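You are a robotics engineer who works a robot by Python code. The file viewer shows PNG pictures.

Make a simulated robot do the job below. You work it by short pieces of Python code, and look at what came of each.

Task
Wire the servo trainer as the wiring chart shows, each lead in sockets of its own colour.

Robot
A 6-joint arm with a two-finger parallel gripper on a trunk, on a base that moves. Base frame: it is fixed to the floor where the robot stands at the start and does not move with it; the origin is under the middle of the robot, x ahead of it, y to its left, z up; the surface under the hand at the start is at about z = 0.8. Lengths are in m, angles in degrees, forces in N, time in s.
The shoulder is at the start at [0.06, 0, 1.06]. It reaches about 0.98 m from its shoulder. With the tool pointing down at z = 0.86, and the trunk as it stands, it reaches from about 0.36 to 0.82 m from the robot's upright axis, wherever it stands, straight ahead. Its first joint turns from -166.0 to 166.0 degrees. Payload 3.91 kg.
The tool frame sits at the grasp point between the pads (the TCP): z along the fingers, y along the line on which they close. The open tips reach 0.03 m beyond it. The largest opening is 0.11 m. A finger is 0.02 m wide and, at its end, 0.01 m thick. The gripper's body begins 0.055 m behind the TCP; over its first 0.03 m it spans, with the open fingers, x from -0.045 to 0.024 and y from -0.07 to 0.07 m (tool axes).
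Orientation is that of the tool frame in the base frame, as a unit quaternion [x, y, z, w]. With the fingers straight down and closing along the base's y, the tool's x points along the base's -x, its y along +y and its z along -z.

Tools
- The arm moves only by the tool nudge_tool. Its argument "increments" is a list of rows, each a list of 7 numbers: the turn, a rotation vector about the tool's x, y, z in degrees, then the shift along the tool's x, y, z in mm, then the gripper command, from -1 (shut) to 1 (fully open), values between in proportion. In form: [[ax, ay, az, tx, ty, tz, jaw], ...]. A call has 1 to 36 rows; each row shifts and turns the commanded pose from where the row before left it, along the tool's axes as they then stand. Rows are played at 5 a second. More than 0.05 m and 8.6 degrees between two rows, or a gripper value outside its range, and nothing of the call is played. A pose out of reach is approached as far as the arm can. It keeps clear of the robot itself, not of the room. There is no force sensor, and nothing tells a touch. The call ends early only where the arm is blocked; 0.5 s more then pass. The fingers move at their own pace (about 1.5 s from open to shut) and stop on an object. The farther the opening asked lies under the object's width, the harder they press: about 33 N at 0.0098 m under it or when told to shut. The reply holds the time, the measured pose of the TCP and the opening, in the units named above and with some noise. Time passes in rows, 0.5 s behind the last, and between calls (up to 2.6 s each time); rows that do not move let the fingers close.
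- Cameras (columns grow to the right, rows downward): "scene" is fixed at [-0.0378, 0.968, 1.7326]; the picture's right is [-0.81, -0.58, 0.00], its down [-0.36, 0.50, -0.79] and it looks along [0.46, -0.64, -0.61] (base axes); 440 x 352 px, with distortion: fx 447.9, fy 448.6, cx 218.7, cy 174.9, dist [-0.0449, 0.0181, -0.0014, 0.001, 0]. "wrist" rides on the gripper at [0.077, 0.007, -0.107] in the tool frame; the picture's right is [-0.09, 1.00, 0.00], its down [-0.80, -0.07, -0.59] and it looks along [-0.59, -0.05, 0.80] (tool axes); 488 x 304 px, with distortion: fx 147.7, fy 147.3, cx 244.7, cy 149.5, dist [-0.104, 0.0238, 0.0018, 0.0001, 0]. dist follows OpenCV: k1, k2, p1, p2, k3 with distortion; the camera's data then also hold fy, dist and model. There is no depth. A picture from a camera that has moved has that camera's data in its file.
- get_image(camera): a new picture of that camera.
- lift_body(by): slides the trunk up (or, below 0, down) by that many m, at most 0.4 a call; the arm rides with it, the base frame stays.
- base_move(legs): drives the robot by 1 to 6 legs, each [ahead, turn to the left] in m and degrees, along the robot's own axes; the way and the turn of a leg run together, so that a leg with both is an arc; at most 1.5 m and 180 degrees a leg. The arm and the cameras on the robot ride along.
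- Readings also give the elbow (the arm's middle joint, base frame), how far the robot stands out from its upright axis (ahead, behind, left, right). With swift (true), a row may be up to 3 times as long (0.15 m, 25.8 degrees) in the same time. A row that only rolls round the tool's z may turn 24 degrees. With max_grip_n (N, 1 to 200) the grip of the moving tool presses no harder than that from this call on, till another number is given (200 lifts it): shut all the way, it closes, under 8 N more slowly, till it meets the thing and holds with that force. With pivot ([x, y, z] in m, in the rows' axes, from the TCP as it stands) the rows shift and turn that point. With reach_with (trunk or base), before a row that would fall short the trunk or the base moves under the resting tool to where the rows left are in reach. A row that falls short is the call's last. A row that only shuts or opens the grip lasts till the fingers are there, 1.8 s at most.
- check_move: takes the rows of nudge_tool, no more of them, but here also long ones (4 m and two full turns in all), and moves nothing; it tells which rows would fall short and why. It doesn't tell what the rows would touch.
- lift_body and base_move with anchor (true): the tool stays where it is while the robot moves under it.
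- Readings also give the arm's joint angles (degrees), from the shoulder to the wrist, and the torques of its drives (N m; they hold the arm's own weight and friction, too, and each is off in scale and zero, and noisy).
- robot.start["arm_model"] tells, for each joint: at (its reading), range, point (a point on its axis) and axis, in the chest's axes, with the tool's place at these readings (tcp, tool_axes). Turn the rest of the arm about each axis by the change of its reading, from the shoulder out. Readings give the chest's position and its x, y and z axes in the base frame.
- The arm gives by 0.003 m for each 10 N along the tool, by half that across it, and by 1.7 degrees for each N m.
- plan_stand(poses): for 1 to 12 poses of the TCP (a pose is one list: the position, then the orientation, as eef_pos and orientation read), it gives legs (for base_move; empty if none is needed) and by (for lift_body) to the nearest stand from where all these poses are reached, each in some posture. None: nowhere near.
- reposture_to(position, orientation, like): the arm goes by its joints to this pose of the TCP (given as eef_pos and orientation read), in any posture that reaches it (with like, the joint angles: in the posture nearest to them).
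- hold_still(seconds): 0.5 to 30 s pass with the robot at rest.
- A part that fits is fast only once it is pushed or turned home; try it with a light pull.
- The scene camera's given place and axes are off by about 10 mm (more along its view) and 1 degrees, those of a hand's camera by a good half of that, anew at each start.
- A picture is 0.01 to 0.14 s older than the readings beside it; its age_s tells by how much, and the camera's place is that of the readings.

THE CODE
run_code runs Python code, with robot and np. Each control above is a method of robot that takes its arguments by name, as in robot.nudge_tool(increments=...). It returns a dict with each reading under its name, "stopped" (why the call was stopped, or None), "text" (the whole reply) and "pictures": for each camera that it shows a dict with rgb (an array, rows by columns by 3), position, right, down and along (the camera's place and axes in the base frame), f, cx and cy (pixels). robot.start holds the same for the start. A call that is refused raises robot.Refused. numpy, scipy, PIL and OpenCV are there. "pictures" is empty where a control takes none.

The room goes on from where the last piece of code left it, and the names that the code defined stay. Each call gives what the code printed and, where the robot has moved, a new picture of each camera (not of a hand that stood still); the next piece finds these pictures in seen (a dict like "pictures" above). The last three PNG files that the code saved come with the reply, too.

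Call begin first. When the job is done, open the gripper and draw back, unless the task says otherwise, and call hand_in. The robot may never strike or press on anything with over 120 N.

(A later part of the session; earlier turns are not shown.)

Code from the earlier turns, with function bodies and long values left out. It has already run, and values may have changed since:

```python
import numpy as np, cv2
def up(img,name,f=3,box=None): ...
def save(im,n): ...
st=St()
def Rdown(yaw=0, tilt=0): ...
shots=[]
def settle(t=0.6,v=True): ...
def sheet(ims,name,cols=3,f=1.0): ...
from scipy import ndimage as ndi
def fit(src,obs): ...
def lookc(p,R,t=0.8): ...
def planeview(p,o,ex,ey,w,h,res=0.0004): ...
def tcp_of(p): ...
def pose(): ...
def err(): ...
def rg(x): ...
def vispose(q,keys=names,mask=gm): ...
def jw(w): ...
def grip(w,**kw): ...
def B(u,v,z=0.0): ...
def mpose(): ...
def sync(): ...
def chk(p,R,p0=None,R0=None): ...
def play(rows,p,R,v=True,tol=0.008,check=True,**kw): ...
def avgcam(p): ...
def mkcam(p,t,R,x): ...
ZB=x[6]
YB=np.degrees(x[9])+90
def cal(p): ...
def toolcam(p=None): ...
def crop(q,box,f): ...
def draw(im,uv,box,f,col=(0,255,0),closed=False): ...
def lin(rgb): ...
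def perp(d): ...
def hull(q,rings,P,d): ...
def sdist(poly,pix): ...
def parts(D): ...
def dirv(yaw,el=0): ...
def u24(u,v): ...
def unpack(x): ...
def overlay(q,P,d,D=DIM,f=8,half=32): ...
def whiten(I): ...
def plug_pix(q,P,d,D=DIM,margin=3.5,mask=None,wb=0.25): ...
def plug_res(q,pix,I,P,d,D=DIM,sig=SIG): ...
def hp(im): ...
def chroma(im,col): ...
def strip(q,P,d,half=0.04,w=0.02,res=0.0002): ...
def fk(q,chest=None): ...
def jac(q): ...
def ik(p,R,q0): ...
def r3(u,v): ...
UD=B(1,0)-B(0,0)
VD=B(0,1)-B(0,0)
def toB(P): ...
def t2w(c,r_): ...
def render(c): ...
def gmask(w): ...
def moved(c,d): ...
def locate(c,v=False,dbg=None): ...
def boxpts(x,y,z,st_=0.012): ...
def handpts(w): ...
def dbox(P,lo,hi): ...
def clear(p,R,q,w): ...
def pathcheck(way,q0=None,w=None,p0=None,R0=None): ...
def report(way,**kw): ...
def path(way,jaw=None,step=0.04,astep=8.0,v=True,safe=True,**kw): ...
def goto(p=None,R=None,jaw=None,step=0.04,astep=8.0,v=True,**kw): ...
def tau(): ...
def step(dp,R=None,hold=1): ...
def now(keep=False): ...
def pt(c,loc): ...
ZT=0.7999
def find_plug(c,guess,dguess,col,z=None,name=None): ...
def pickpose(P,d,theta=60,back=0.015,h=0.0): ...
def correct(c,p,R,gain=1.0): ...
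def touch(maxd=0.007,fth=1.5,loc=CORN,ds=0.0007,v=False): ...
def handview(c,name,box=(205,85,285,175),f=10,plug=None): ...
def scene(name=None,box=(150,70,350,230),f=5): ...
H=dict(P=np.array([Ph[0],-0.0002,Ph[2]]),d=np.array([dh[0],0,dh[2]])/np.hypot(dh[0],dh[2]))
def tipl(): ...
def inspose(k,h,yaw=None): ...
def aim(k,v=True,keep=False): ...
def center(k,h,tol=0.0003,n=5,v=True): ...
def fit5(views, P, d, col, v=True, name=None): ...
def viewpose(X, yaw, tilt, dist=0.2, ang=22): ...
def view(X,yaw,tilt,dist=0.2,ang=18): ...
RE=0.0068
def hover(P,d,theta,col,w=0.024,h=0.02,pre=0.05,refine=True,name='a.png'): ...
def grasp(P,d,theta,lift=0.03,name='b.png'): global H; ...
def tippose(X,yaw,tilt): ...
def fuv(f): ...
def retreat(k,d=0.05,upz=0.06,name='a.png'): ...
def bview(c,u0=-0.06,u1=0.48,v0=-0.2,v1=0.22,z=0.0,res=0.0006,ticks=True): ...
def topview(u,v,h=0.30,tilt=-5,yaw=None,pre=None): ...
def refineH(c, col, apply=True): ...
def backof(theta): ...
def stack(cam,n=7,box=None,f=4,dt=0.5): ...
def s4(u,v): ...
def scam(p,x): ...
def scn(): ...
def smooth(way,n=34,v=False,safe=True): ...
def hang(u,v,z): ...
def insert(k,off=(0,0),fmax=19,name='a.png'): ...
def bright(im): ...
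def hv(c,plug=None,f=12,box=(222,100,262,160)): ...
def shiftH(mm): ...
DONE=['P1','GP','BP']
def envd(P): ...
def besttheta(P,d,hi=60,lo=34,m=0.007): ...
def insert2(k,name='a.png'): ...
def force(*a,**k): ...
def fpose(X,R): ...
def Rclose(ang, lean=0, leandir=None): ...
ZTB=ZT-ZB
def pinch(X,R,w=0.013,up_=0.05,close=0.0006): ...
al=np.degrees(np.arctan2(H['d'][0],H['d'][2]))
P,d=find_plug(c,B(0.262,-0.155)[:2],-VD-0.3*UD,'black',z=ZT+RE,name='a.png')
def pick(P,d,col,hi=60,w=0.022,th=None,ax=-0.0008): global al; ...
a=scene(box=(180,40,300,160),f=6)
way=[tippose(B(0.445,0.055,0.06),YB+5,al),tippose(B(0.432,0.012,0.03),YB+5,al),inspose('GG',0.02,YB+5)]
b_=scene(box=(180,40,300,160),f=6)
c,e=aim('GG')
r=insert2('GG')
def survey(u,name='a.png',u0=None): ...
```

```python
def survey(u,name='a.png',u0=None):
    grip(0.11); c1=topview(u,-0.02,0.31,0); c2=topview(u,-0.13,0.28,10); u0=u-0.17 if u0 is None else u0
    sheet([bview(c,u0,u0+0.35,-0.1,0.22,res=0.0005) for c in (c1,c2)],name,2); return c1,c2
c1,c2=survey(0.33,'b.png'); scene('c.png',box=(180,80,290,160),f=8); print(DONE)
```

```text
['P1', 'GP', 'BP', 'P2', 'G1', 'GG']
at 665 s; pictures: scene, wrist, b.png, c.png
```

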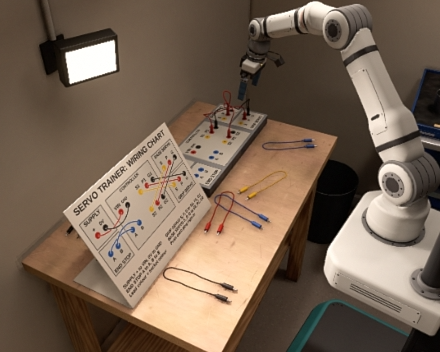

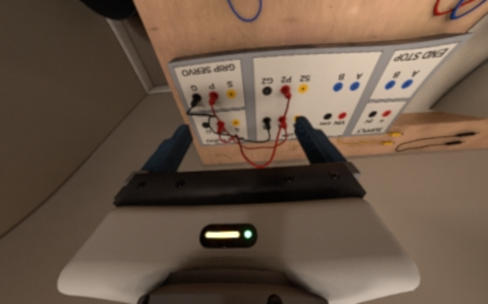

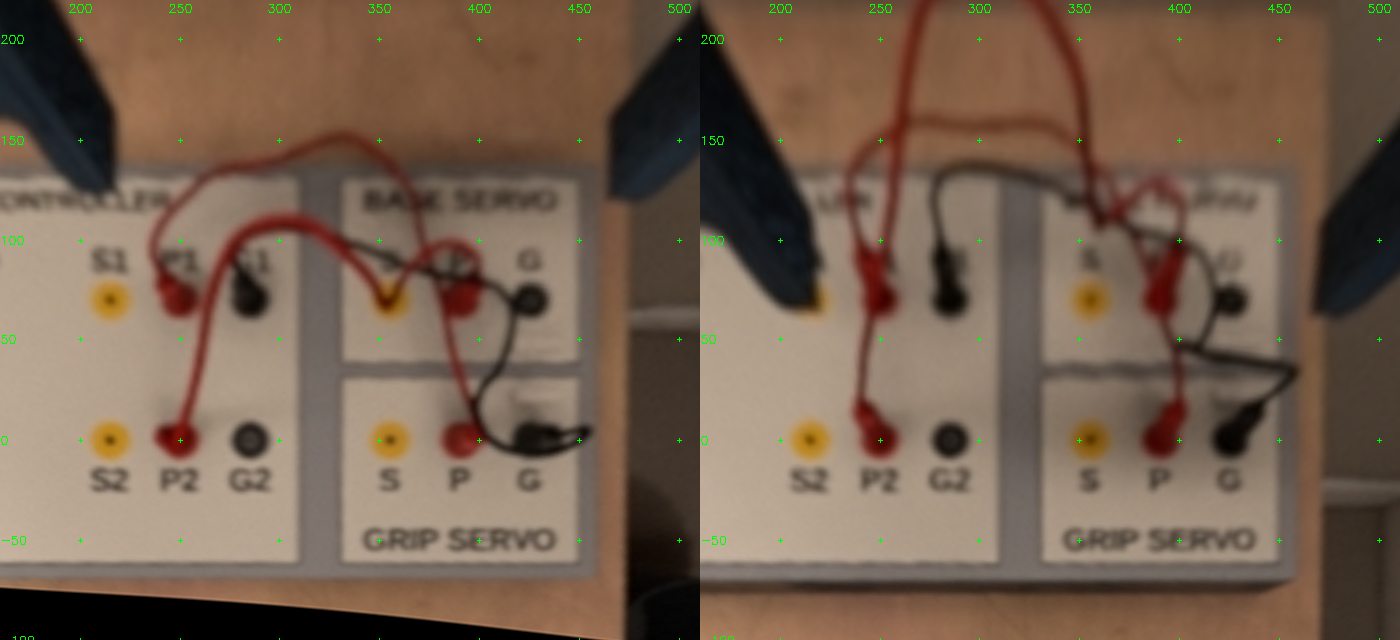

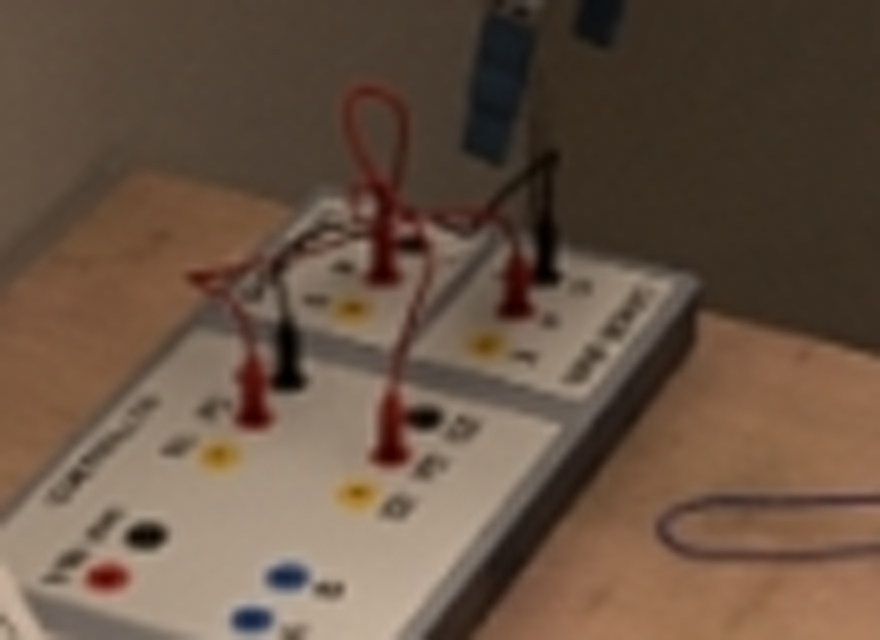

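```python
c=topview(0.32,-0.2,0.22,0)
save(bview(c,0.25,0.45,-0.30,-0.08,z=ZTB+0.002,res=0.0003),'a.png')
```

```text
at 667 s; pictures: scene, wrist, a.png
```

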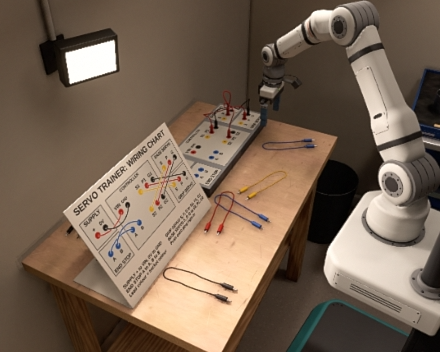

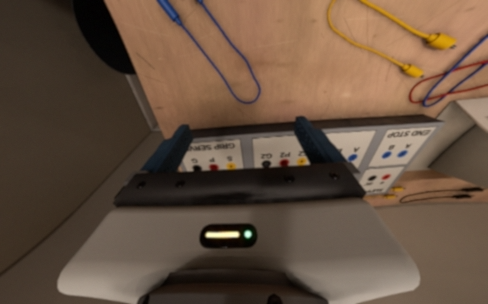

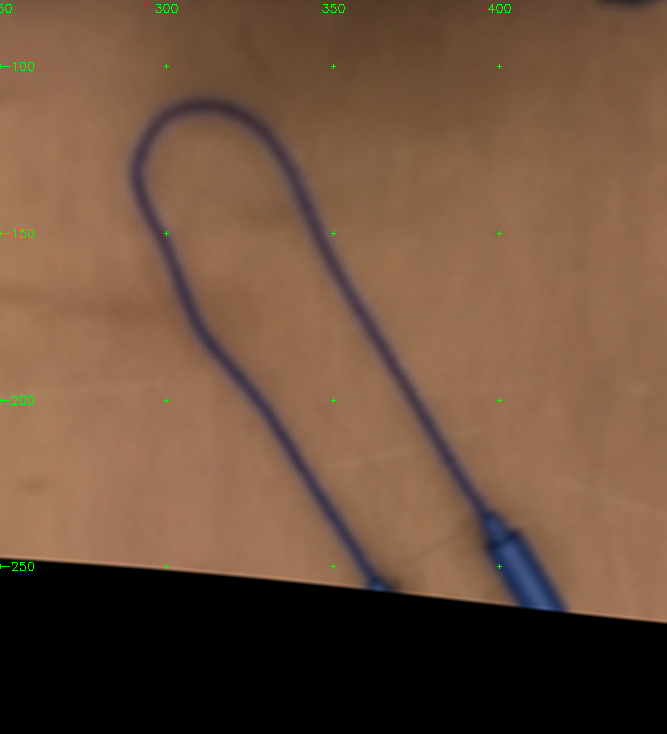

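```python
Rg=Rdown(YB-62,0)
a=pinch(B(0.302,-0.116,ZTB),Rg,w=0.015,up_=0.10)
way=[fpose(B(0.305,-0.122,ZTB+0.06),Rg),fpose(B(0.335,-0.17,ZTB+0.14),Rg),fpose(B(0.385,-0.255,ZTB+0.185),Rg),fpose(B(0.39,-0.26,ZTB+0.20),Rg)]
smooth(way,28); settle(0.5); b_=scene(box=(230,60,340,180),f=4.5)
smooth([fpose(B(0.39,-0.26,ZTB+0.26),Rg)],14); settle(2); c_=scene(box=(230,60,340,180),f=4.5)
save(np.hstack([a,b_,c_]),'a.png')
```

```text
touch [-1.83471123 -0.8599517   3.17702331] [ 0.30160966 -0.11681492 -0.04079926]
open 0.0019
t 685.1 pos [ 0.467  -0.3442  1.0284] err mm [ 0.3  2.3 -1.5] rot err [ 0.    0.   -0.22] open 0.0021 q [40.2, 25.1, 0.0, 98.5, 0.0, 56.5, 13.4] stopped None
t 690.4 pos [ 0.4677 -0.3452  1.0874] err mm [ 1.   1.3 -2.5] rot err [ 0.    0.   -0.22] open 0.0021 q [40.3, 21.9, 0.0, 93.6, 0.0, 64.6, 13.3] stopped None
at 690 s; pictures: scene, wrist, a.png
```

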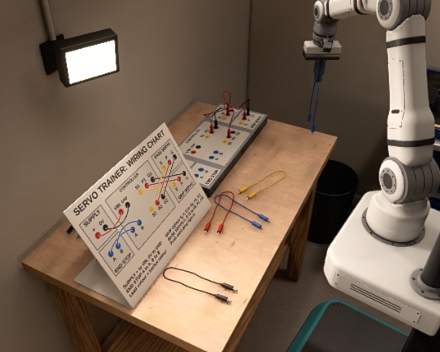

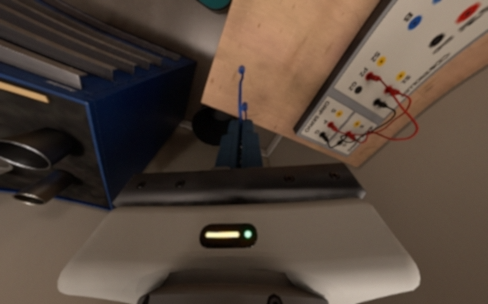

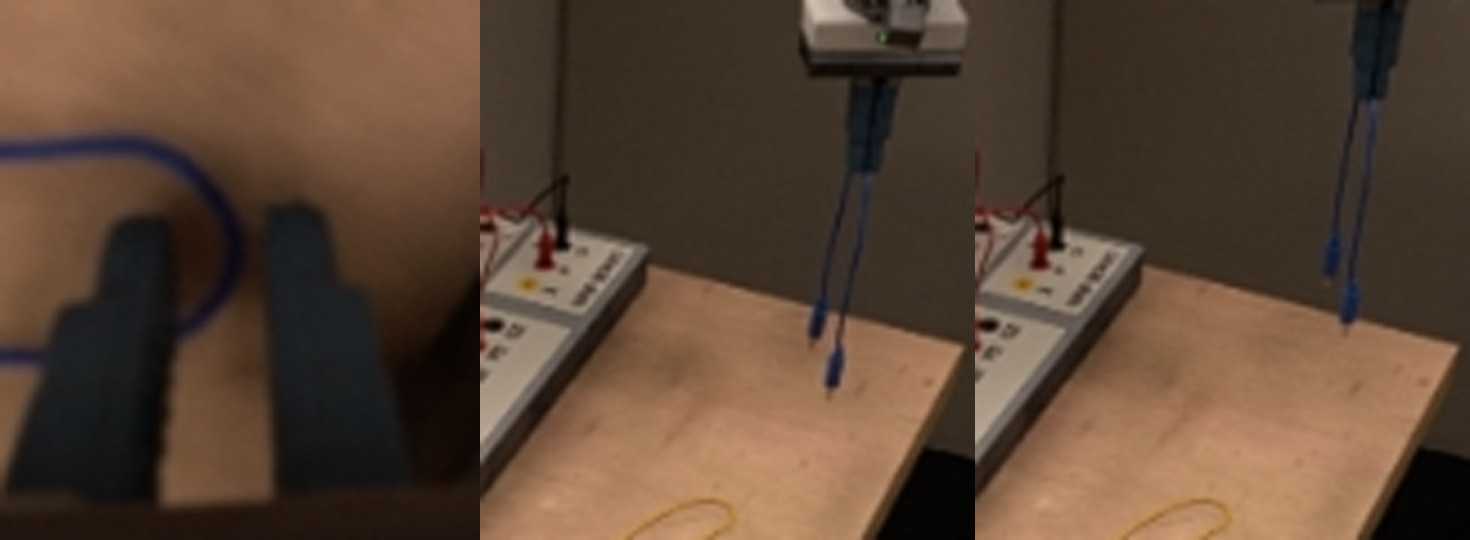

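```python
def layU(u,v_tip,v_apex,yawoff=-90,du=0.0,lean=12):
    R=Rclose(yawoff); L_=v_apex-v_tip
    smooth([fpose(B(u,v_tip,ZTB+0.205),R)],14); settle(1,v=False)
    way=[fpose(B(u+du*s_,v_tip+L_*s_,ZTB+h),Rclose(yawoff,lean*s_)) for s_,h in ((0.05,0.185),(0.3,0.16),(0.6,0.115),(0.85,0.06),(1.0,0.008))]
    report(way); smooth(way,34); settle(0.5,v=False)
    grip(0.016); settle(0.5,v=False); goto(st.p+st.R.apply([0,0,-0.05]),step=0.012,v=False)
way=[fpose(B(0.1,-0.24,ZTB+0.26),Rclose(-75)),fpose(B(-0.235,-0.30,ZTB+0.255),Rclose(-90))]
report(way); smooth(way,36); settle(3,v=False)
layU(-0.235,-0.30,-0.122)
path([(B(-0.235,-0.22,0.12),Rdown(YB,0))],v=False); grip(0.11)
c=topview(-0.235,-0.27,0.25,0)
save(bview(c,-0.42,-0.02,-0.35,-0.08,z=ZTB+0.005,res=0.0005),'a.png')
```

```text
{} qmin [-44.  -4.   0.  94.   0.  57.  13.] qmax [ 40.  22.   0. 126.   0.  65. 125.] min|q6| 57 step 4 ikerr 0.0
{'fing-chart': 20, 'fing-table': 5} qmin [-44.   6.   0. 113. -17.  18. 125.] qmax [-35.  39.   0. 126.   1.  49. 133.] min|q6| 18 step 3 ikerr 0.0
locate: few features 0
at 721 s; pictures: scene, wrist, a.png
```

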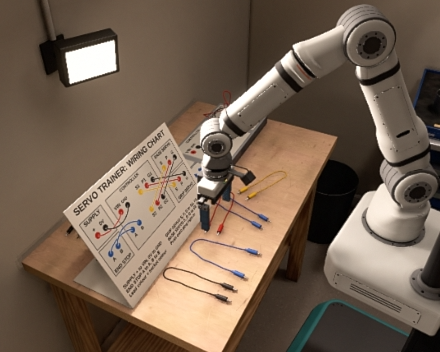

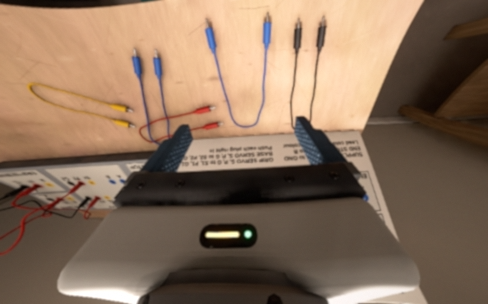

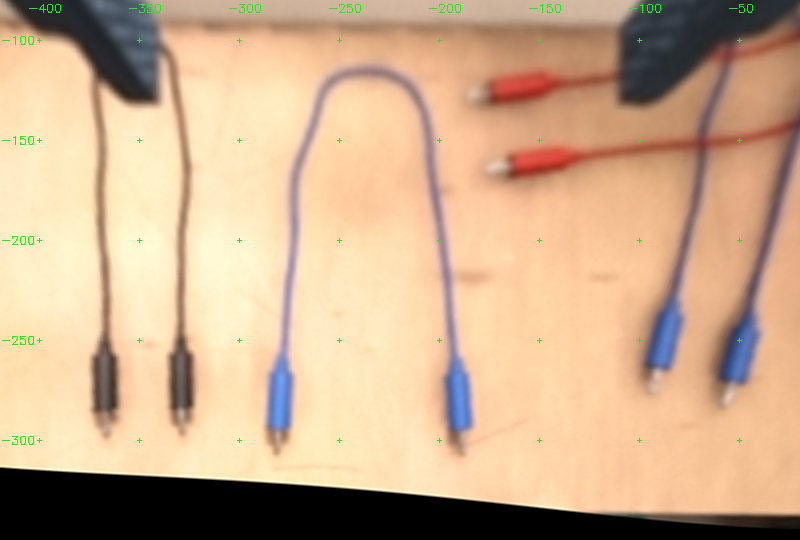

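```python
c=topview(0.02,-0.21,0.22,0)
Pf,df=find_plug(c,(0.521,0.02),(0.15,1),'yellow',z=ZT+RE)
P,d=find_plug(c,(0.484,0.03),(0.2,1),'yellow',z=ZT+RE)
save(bview(c,-0.12,0.22,-0.28,-0.06,z=ZTB+0.005,res=0.0005),'c.png')
path([(B(0.05,-0.19,0.14),Rdown(-90,-15))],jaw=jw(0.022),v=False)
pick(P,d,'yellow')
```

```text
plug front [0.524  0.0312 0.8067] dir 75.6 score 0.84
plug front [0.487  0.0397 0.8067] dir 77.0 score 0.86
theta 60 {'body-table': 12, 'fing-table': -1} [ 24.  50.   0. 123.  75.  62.   8.]
plug front [0.4871 0.0418 0.8067] dir 75.5 score 0.78
shift mm [0.2 2.  0. ]
{'body-table': 12, 'fing-table': -1} qmin [ 24.  47.   0. 123.  75.  61.   7.] qmax [ 24.  50.   0. 124.  77.  62.  10.] min|q6| 61 step 2 ikerr 0.0
touch [0.7 1.8 3. ] corner [0.4845 0.0252 0.8004]
open 0.0109
{'P': array([ 0.00334006, -0.0002    ,  0.0398037 ]), 'd': array([0.49165293, 0.        , 0.87079125])}
open 0.0109
front edge shift mm -0.6
at 738 s; pictures: scene, wrist, c.png, a.png, b.png
```

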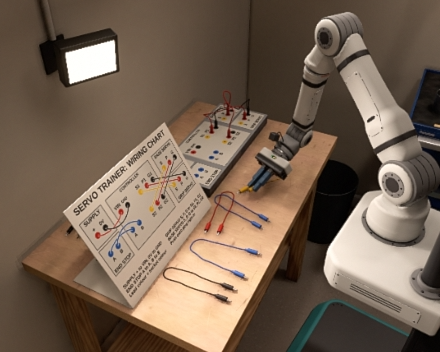

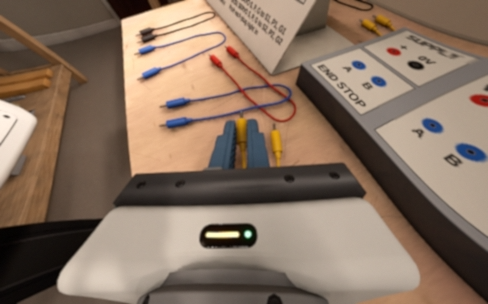

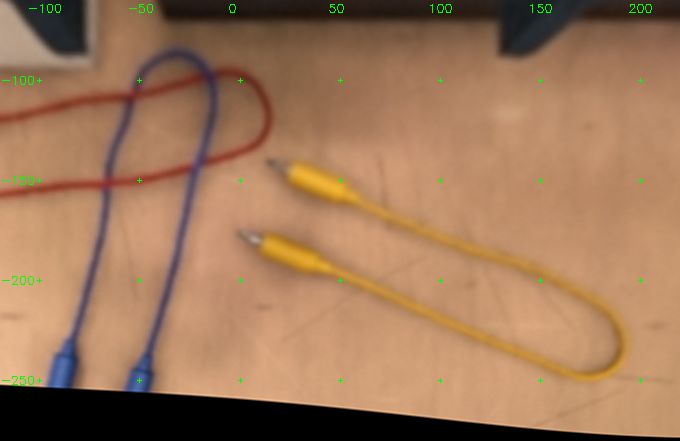

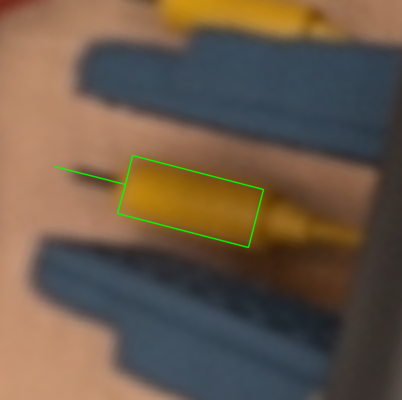

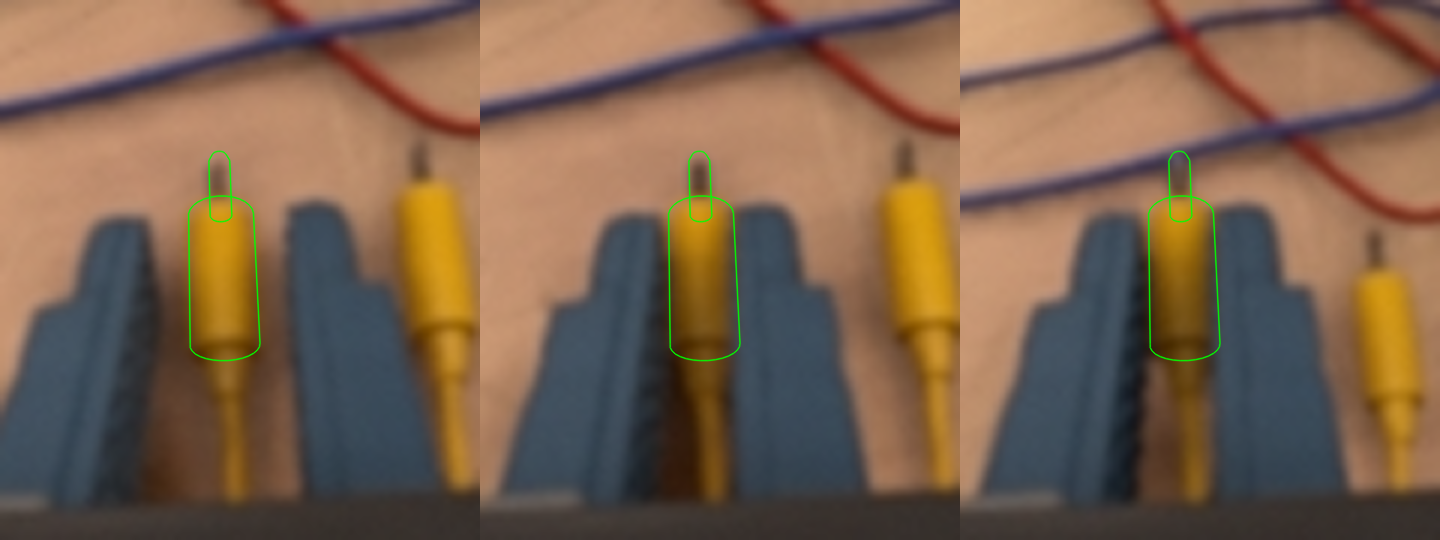

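```python
way=[tippose(B(0.03,-0.185,0.06),-100,-45),(B(0.05,-0.2,0.20),Rdown(-50,-10)),hang(0.10,-0.18,1.115)]
report(way); smooth(way,36); settle(0.5,v=False); a=scene(box=(200,40,350,220),f=3.2)
smooth([hang(0.37,-0.26,1.135)],30); settle(0.8,v=False); b_=scene(box=(200,40,350,220),f=3.2)
way=[hang(0.33,-0.20,1.11),(hang(0.335,-0.10,1.03)[0],Rdown(YB+15,10)),tippose(B(0.35,-0.07,0.075),YB+20,al),tippose(B(0.345,-0.04,0.025),YB+15,al)]
report(way); smooth(way,36); settle(0.5,v=False); c_=scene(box=(200,40,350,220),f=3.2)
sheet([a,b_,c_],'b.png',3); c,e=aim('BS'); handview(c,'a.png',box=(110,10,380,175),f=4,plug=(H['P'],H['d']))
```

```text
{} qmin [  4.   1.   0. 116.   0.  55. -18.] qmax [ 24.  45.   0. 126.  76.  62.  41.] min|q6| 55 step 6 ikerr 0.0
{} qmin [ 32.  14.   0.  89.  -0.  37. -91.] qmax [ 44.  44.   0.  99.  43.  69. -45.] min|q6| 37 step 6 ikerr 0.0
tip-sock u,v,z mm [ -10.04 -108.02   22.58] n 26 rms 0.09 axis [0.1 0.3]
at 761 s; pictures: scene, wrist, b.png, a.png
```

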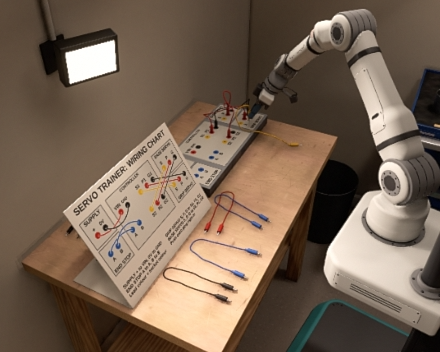

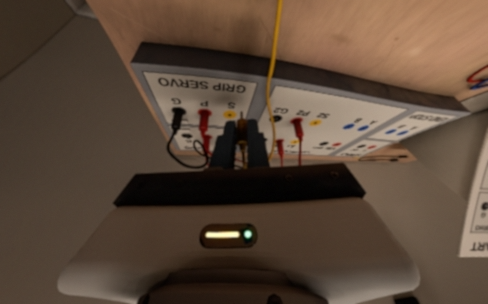

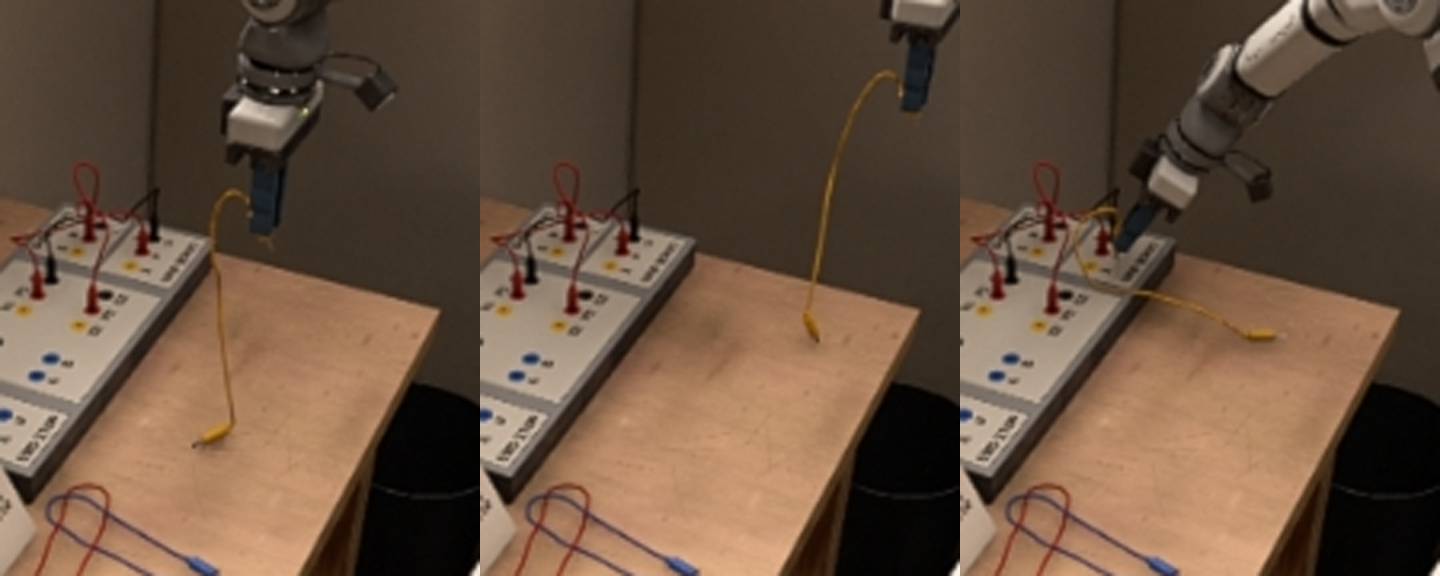

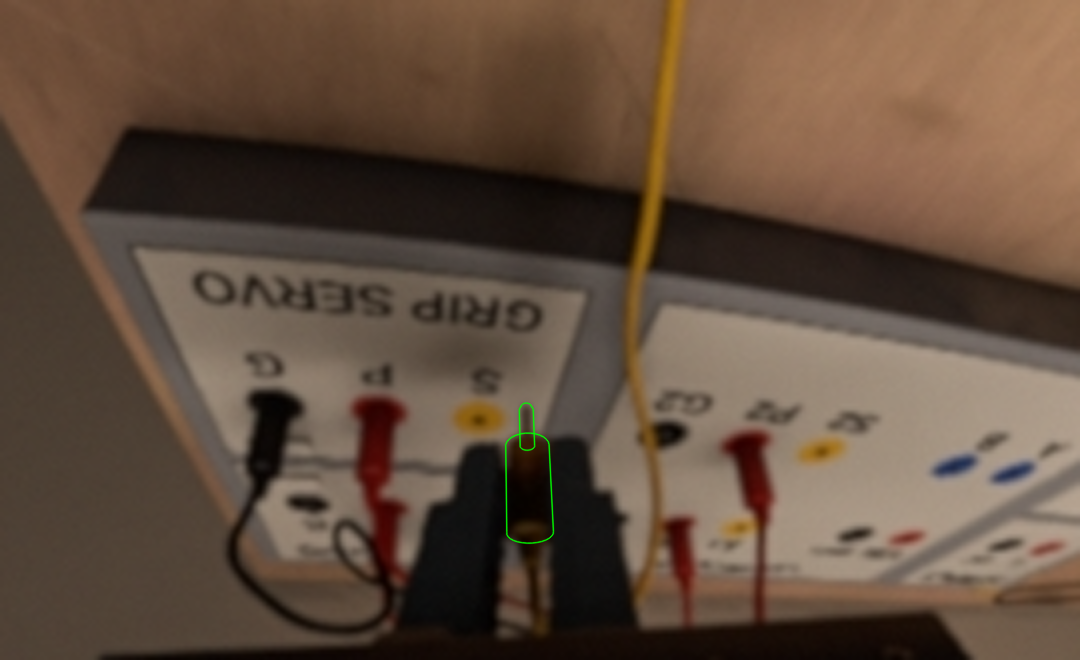

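```python
way=[tippose(B(0.342,0.0,0.015),YB+5,al),tippose(B(0.345,0.05,0.014),YB-5,al),tippose(B(0.35,0.07,0.014),YB-8,al),inspose('BS',0.014,YB-8)]
report(way); smooth(way,30); settle(0.5,v=False)
scene('b.png',box=(180,70,330,180),f=6); c,e=aim('BS'); handview(c,'a.png',box=(110,10,380,175),f=4,plug=(H['P'],H['d']))
```

```text
{'fing-board': 33, 'fing-plugs': 17} qmin [ 23.  44.   0.  73.  24.  28. -88.] qmax [ 32.  53.   0.  89.  43.  37. -43.] min|q6| 28 step 8 ikerr 0.0
tip-sock u,v,z mm [-0.11  2.3  11.78] n 11 rms 0.14 axis [-0.1 -0.1]
at 768 s; pictures: scene, wrist, b.png, a.png
```

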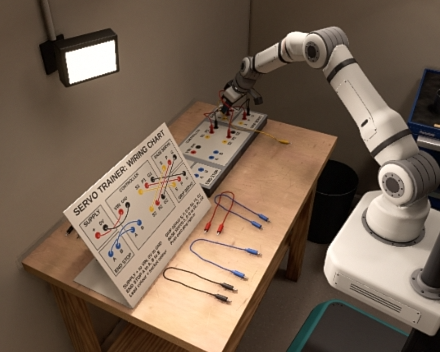

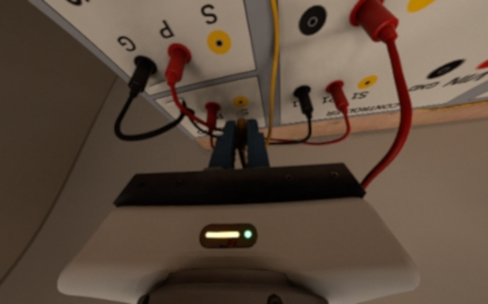

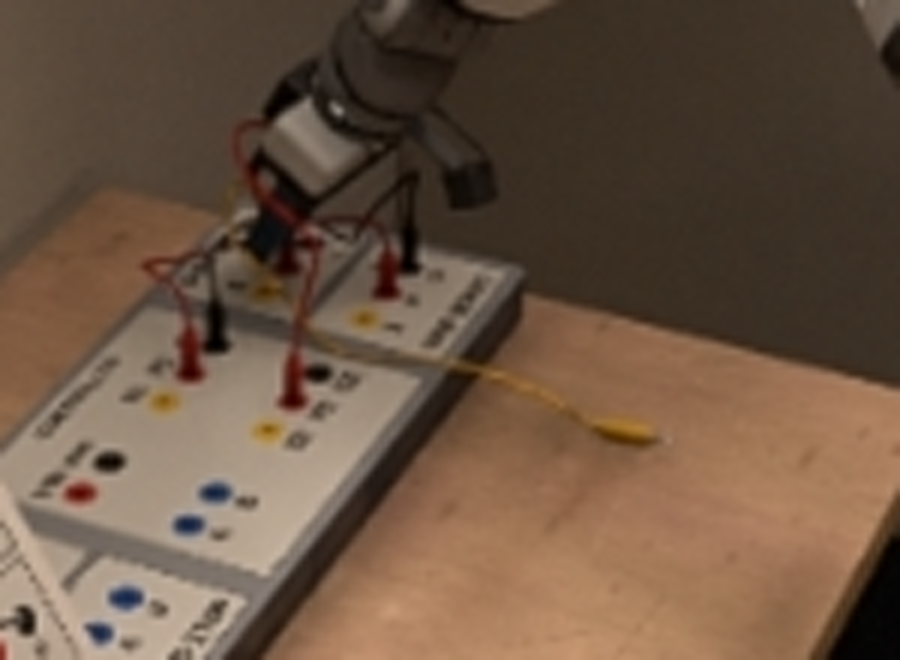

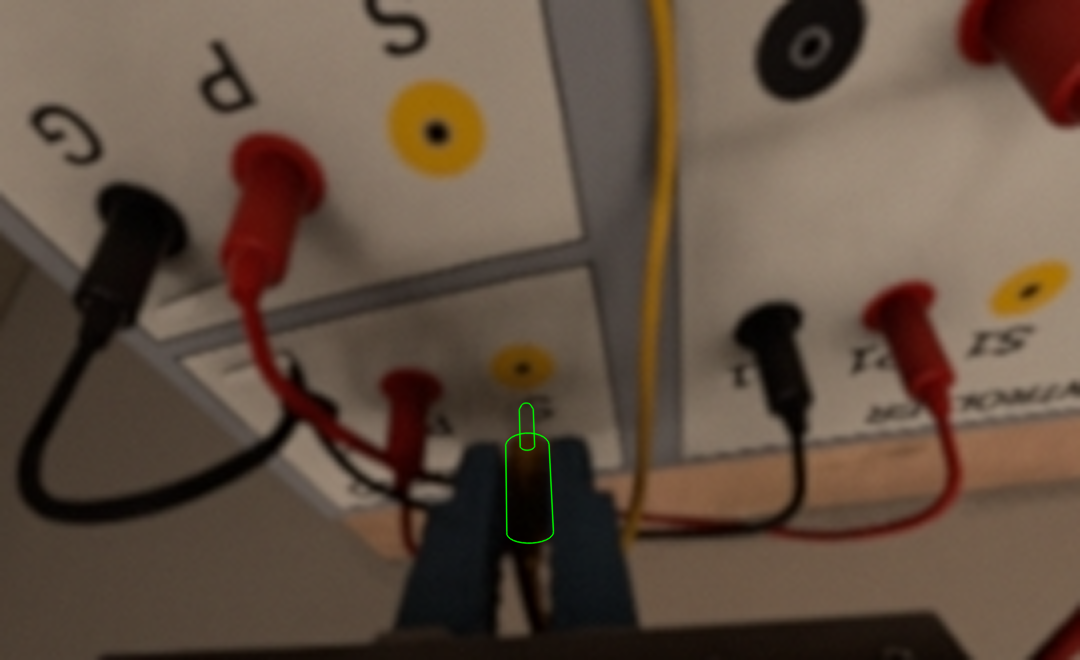

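```python
r=insert2('BS')
if r=='home':
    retreat('BS',d=0.05,upz=0,name='c.png')
    path([(st.p-VD*0.05-UD*0.01+[0,0,0.005],st.R),(st.p-VD*0.12-UD*0.015+[0,0,0.03],Rdown(YB,25))],step=0.012,v=False); scene('b.png',box=(180,70,330,180),f=6)
```

```text
1.4,0.2,1.4:-0 1.3,0.2,0.2:-0 -0.1,0.8,-1.1:-1 -1.0,0.5,-1.4:-1 -0.4,-0.2,-1.7:-0 0.1,0.0,-3.5:-0 0.1,-0.0,-3.5:0 0.2,0.0,-4.3:1 0.1,0.0,-4.9:3 0.1,0.0,-5.1:3 0.2,0.0,-7.0:2 0.2,0.0,-8.1:3 0.2,0.0,-8.5:5 0.1,0.0,-9.0:5 0.2,0.0,-9.3:7 0.1,0.0,-10.0:8 0.2,0.0,-13.0:7 0.2,0.0,-14.4:7 0.2,0.1,-14.4:10 0.2,0.1,-14.5:11 0.2,0.1,-14.4:15 0.2,0.1,-14.5:17 0.3,0.1,-14.5:19
BS home F [-1.3  2.2 19.4] n 10 axis [1.2 0. ] open 0.0109
eased [3.2 0.3 1.5] -14.49
tip-sock u,v,z mm [ -1.18   0.57 -15.71] n 11 rms 0.08 axis [ 0.1 -0. ]
F [-0.3 -1.1  1.8]
at 793 s; pictures: scene, wrist, a.png, c.png, b.png
```

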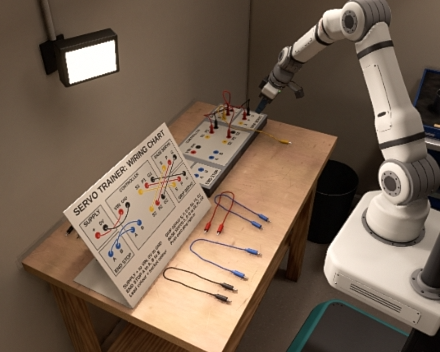

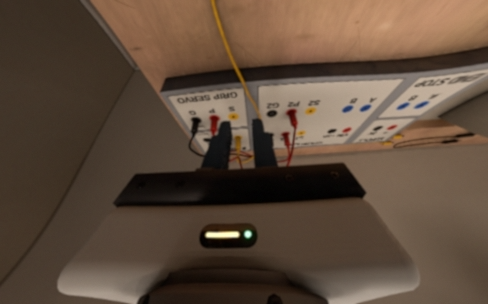

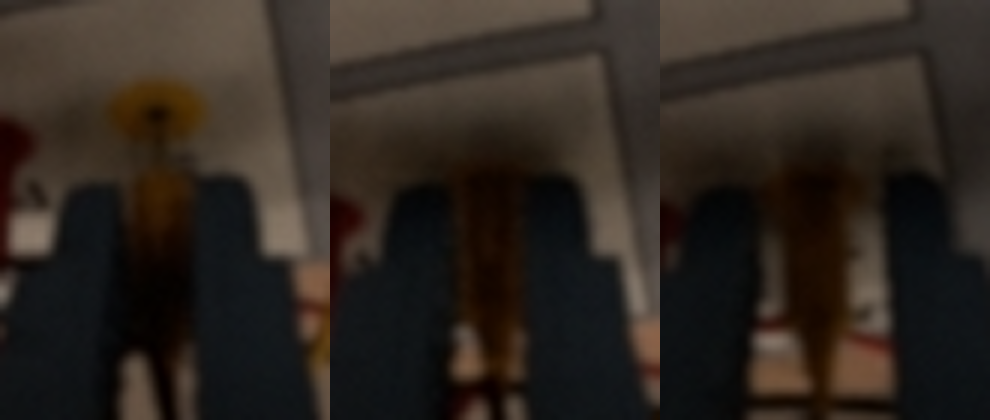

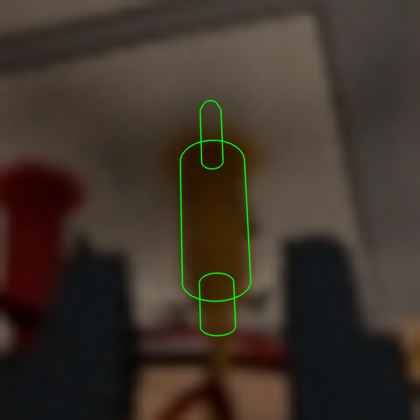

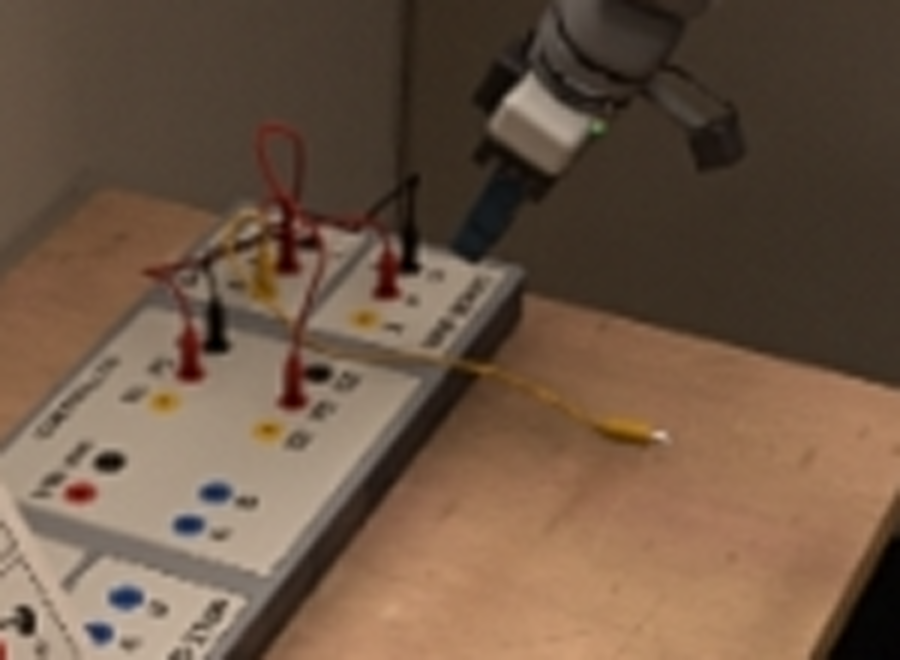

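```python
def blobs(c,col,u0,u1,v0,v1,z=None):
    # plug-sized blobs of a colour on the table, in board coordinates
    z=ZT+RE-ZB if z is None else z; res=0.0005
    im=bview(c,u0,u1,v0,v1,z=z,res=res,ticks=False); ch=cv2.GaussianBlur(chroma(im,col),(0,0),1.5)
    gq=dict(c); gq['rgb']=gmask(c['open'])*255; ok=(bview(gq,u0,u1,v0,v1,z=z,res=res,ticks=False)<100)&(im.sum(2)>0)
    bg=np.median(ch[ok]); thr={'red':0.25,'blue':0.25,'yellow':0.2,'black':0.2}[col]
    m=(ch>bg+thr)&ok; m=ndi.binary_fill_holes(m); m=cv2.morphologyEx(m.astype(np.uint8),cv2.MORPH_OPEN,cv2.getStructuringElement(cv2.MORPH_ELLIPSE,(15,15)))
    lab,n=ndi.label(m); out=[]
    for i in range(n):
        yy,xx=np.nonzero(lab==i+1); a=len(xx)*0.25
        if 150<a<650:
            w,V_=np.linalg.eigh(np.cov(xx,-yy)); out.append((u0+xx.mean()*res,v1-yy.mean()*res,V_[:,1],a))
    return out
def loose(u,v,col,dg,name='c.png',h=0.21):
    c=topview(u,v-0.025,h,0); bl=blobs(c,col,u-0.08,u+0.08,max(v-0.07,-0.33),min(v+0.07,-0.08))
    save(bview(c,u-0.1,u+0.1,v-0.08,v+0.1,z=ZT+RE-ZB,res=0.0005),name)
    b=min(bl,key=lambda b:np.hypot(b[0]-u,b[1]-v)); d=b[2][0]*UD+b[2][1]*VD; d=d*np.sign(d@dg)
    P,d=find_plug(c,B(b[0],b[1])[:2],d,col,z=ZT+RE); print('uv',np.round(toB(P),3)); return P,d,c
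path([(B(0.34,-0.14,0.16),Rdown(YB,10))],v=False)
P,d,c=loose(0.35,-0.17,'yellow',-VD)
V=[c,view(P-d*0.013,np.degrees(np.arctan2(-d[1],-d[0]))-80,22,dist=0.22)]
P5,d5=fit5(V,P,d,'yellow',name='b.png')
```

```text
plug front [ 0.5295 -0.3066  0.8067] dir -162.4 score 0.86
uv [ 0.36  -0.192 -0.034]
fit5 front [ 0.53   -0.3058  0.8068] mid z 0.806 yaw -163.8 el 3.4 rms 0.9
at 799 s; pictures: scene, wrist, c.png, b.png
```

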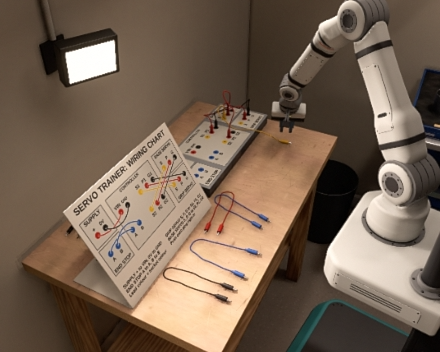

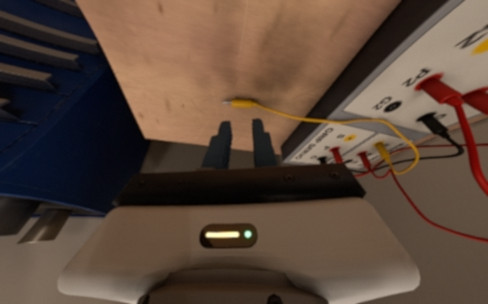

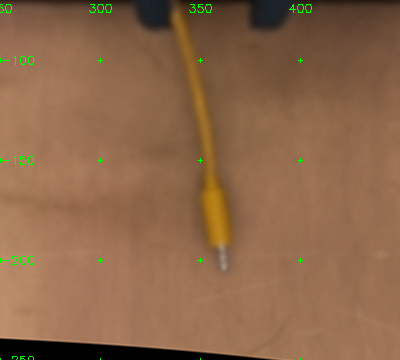

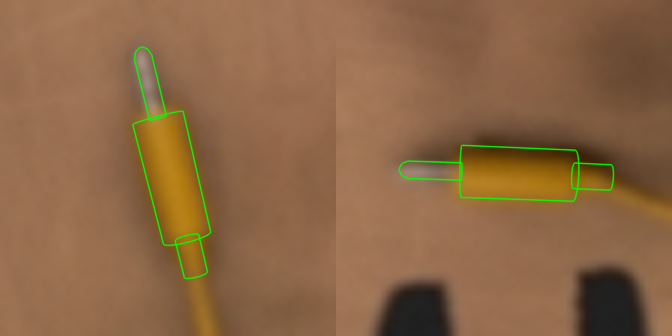

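```python
path([(B(0.35,-0.2,0.13),Rdown(YB,0))],v=False)
pick(P,d,'yellow',hi=50)
way=[tippose(B(0.35,-0.16,0.09),YB,-20),tippose(B(0.32,-0.08,0.20),YB,15),tippose(B(0.27,0.0,0.235),YB+5,35),tippose(B(0.19,0.06,0.19),YB+5,al)]
report(way); smooth(way,36); settle(0.5,v=False); scene('a.png',box=(160,30,300,170),f=6); c=now(); up(c['rgb'][:180,60:380],'c.png',3.5)
```

```text
theta 44 {'body-table': 36, 'fing-table': -1, 'body-board': 8} [ 22.  66.   0.  65. -26.  86. -29.]
plug front [ 0.5279 -0.3067  0.8067] dir -162.4 score 0.78
shift mm [-1.5 -0.1  0. ]
{'body-table': 36, 'fing-table': -1, 'body-board': 9} qmin [ 22.  64.   0.  65. -26.  86. -29.] qmax [ 22.  66.   0.  66. -26.  87. -29.] min|q6| 86 step 1 ikerr 0.0001
touch [-0.6  0.2  1.5] corner [ 0.5477 -0.3019  0.7998]
open 0.0106
{'P': array([ 0.00952665, -0.0002    ,  0.03935893]), 'd': array([0.72047386, 0.        , 0.69348209])}
open 0.0106
front edge shift mm -1.0
{} qmin [ 15.  26.   0.  66. -26.  24. -76.] qmax [ 26.  63.   0.  97.  58.  88. -30.] min|q6| 24 step 7 ikerr 0.0
at 819 s; pictures: scene, wrist, b.png, a.png, c.png
```

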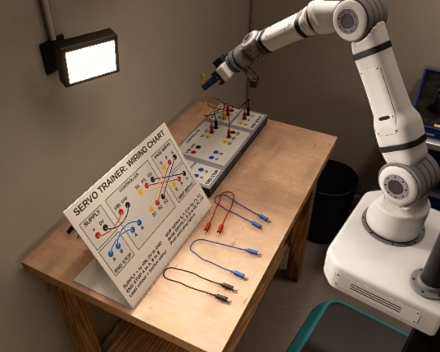

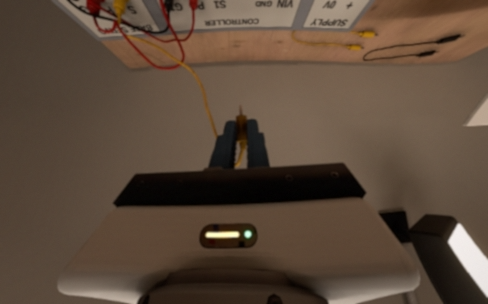

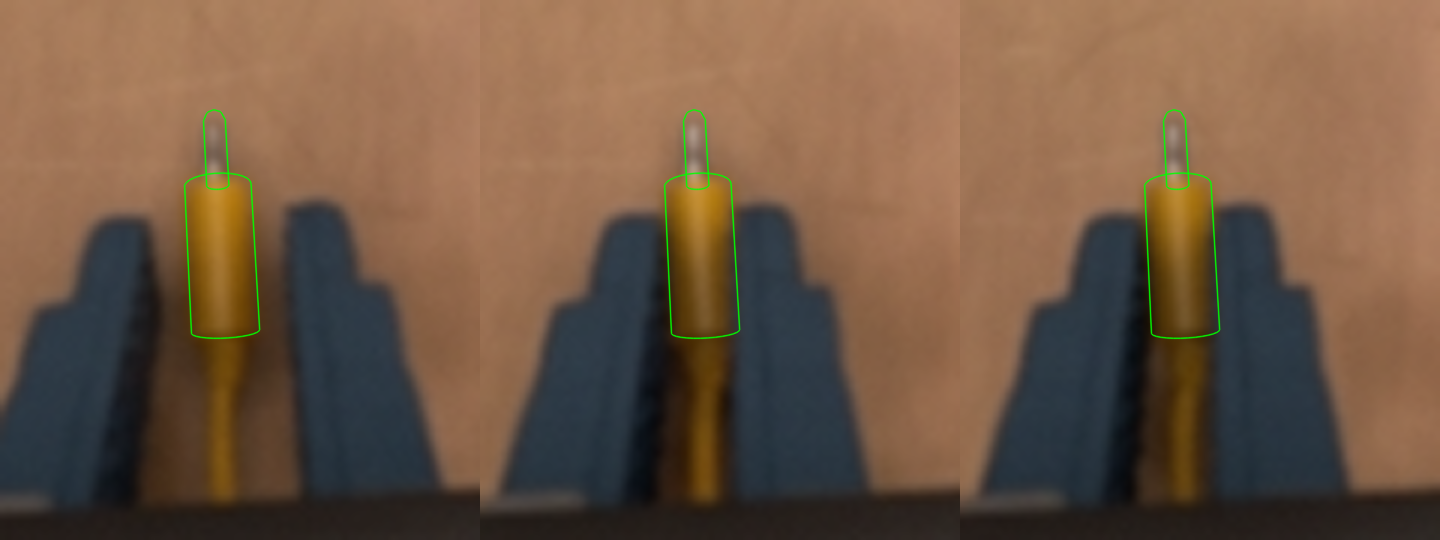

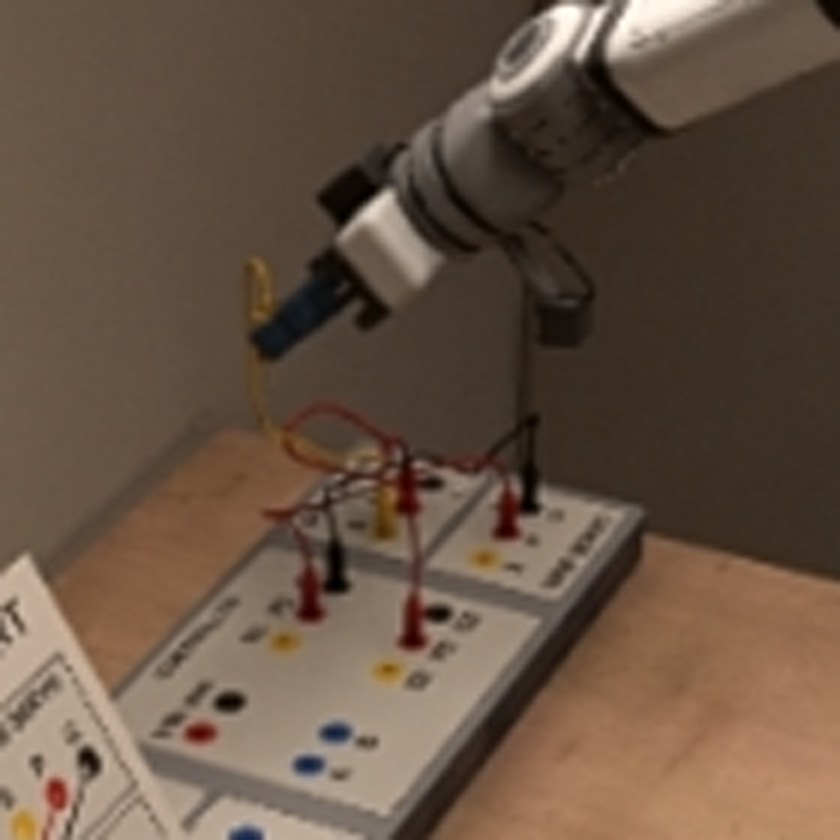

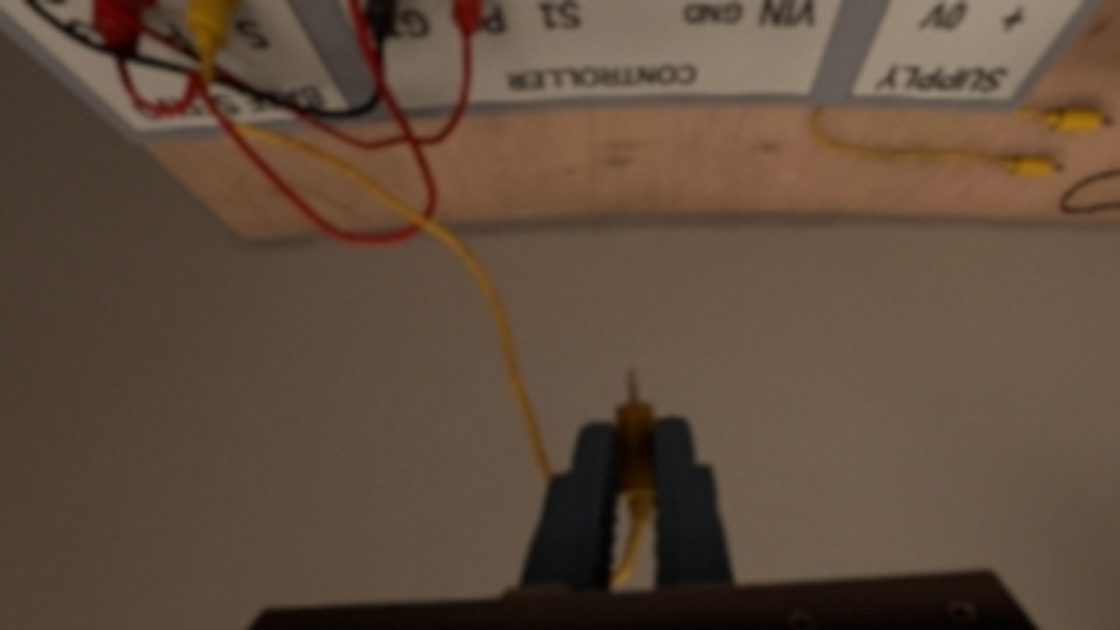

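```python
way=[tippose(B(0.17,0.06,0.09),YB+3,al),tippose(B(0.18,0.01,0.035),YB+3,al),inspose('S2',0.02,YB+3)]
report(way); smooth(way,30); settle(0.5,v=False); scene('b.png',box=(160,70,300,170),f=6)
c,e=aim('S2'); handview(c,'a.png',box=(100,50,330,175),f=5,plug=(H['P'],H['d']))
```

```text
{'fing-board': 40, 'fing-plugs': 17} qmin [  12.   28.    0.   96.   56.   17. -140.] qmax [ 20.  39.   0. 112. 118.  24. -74.] min|q6| 17 step 9 ikerr 0.0
tip-sock u,v,z mm [ 0.42  2.86 17.34] n 23 rms 0.13 axis [-0.   0.4]
at 826 s; pictures: scene, wrist, b.png, a.png
```

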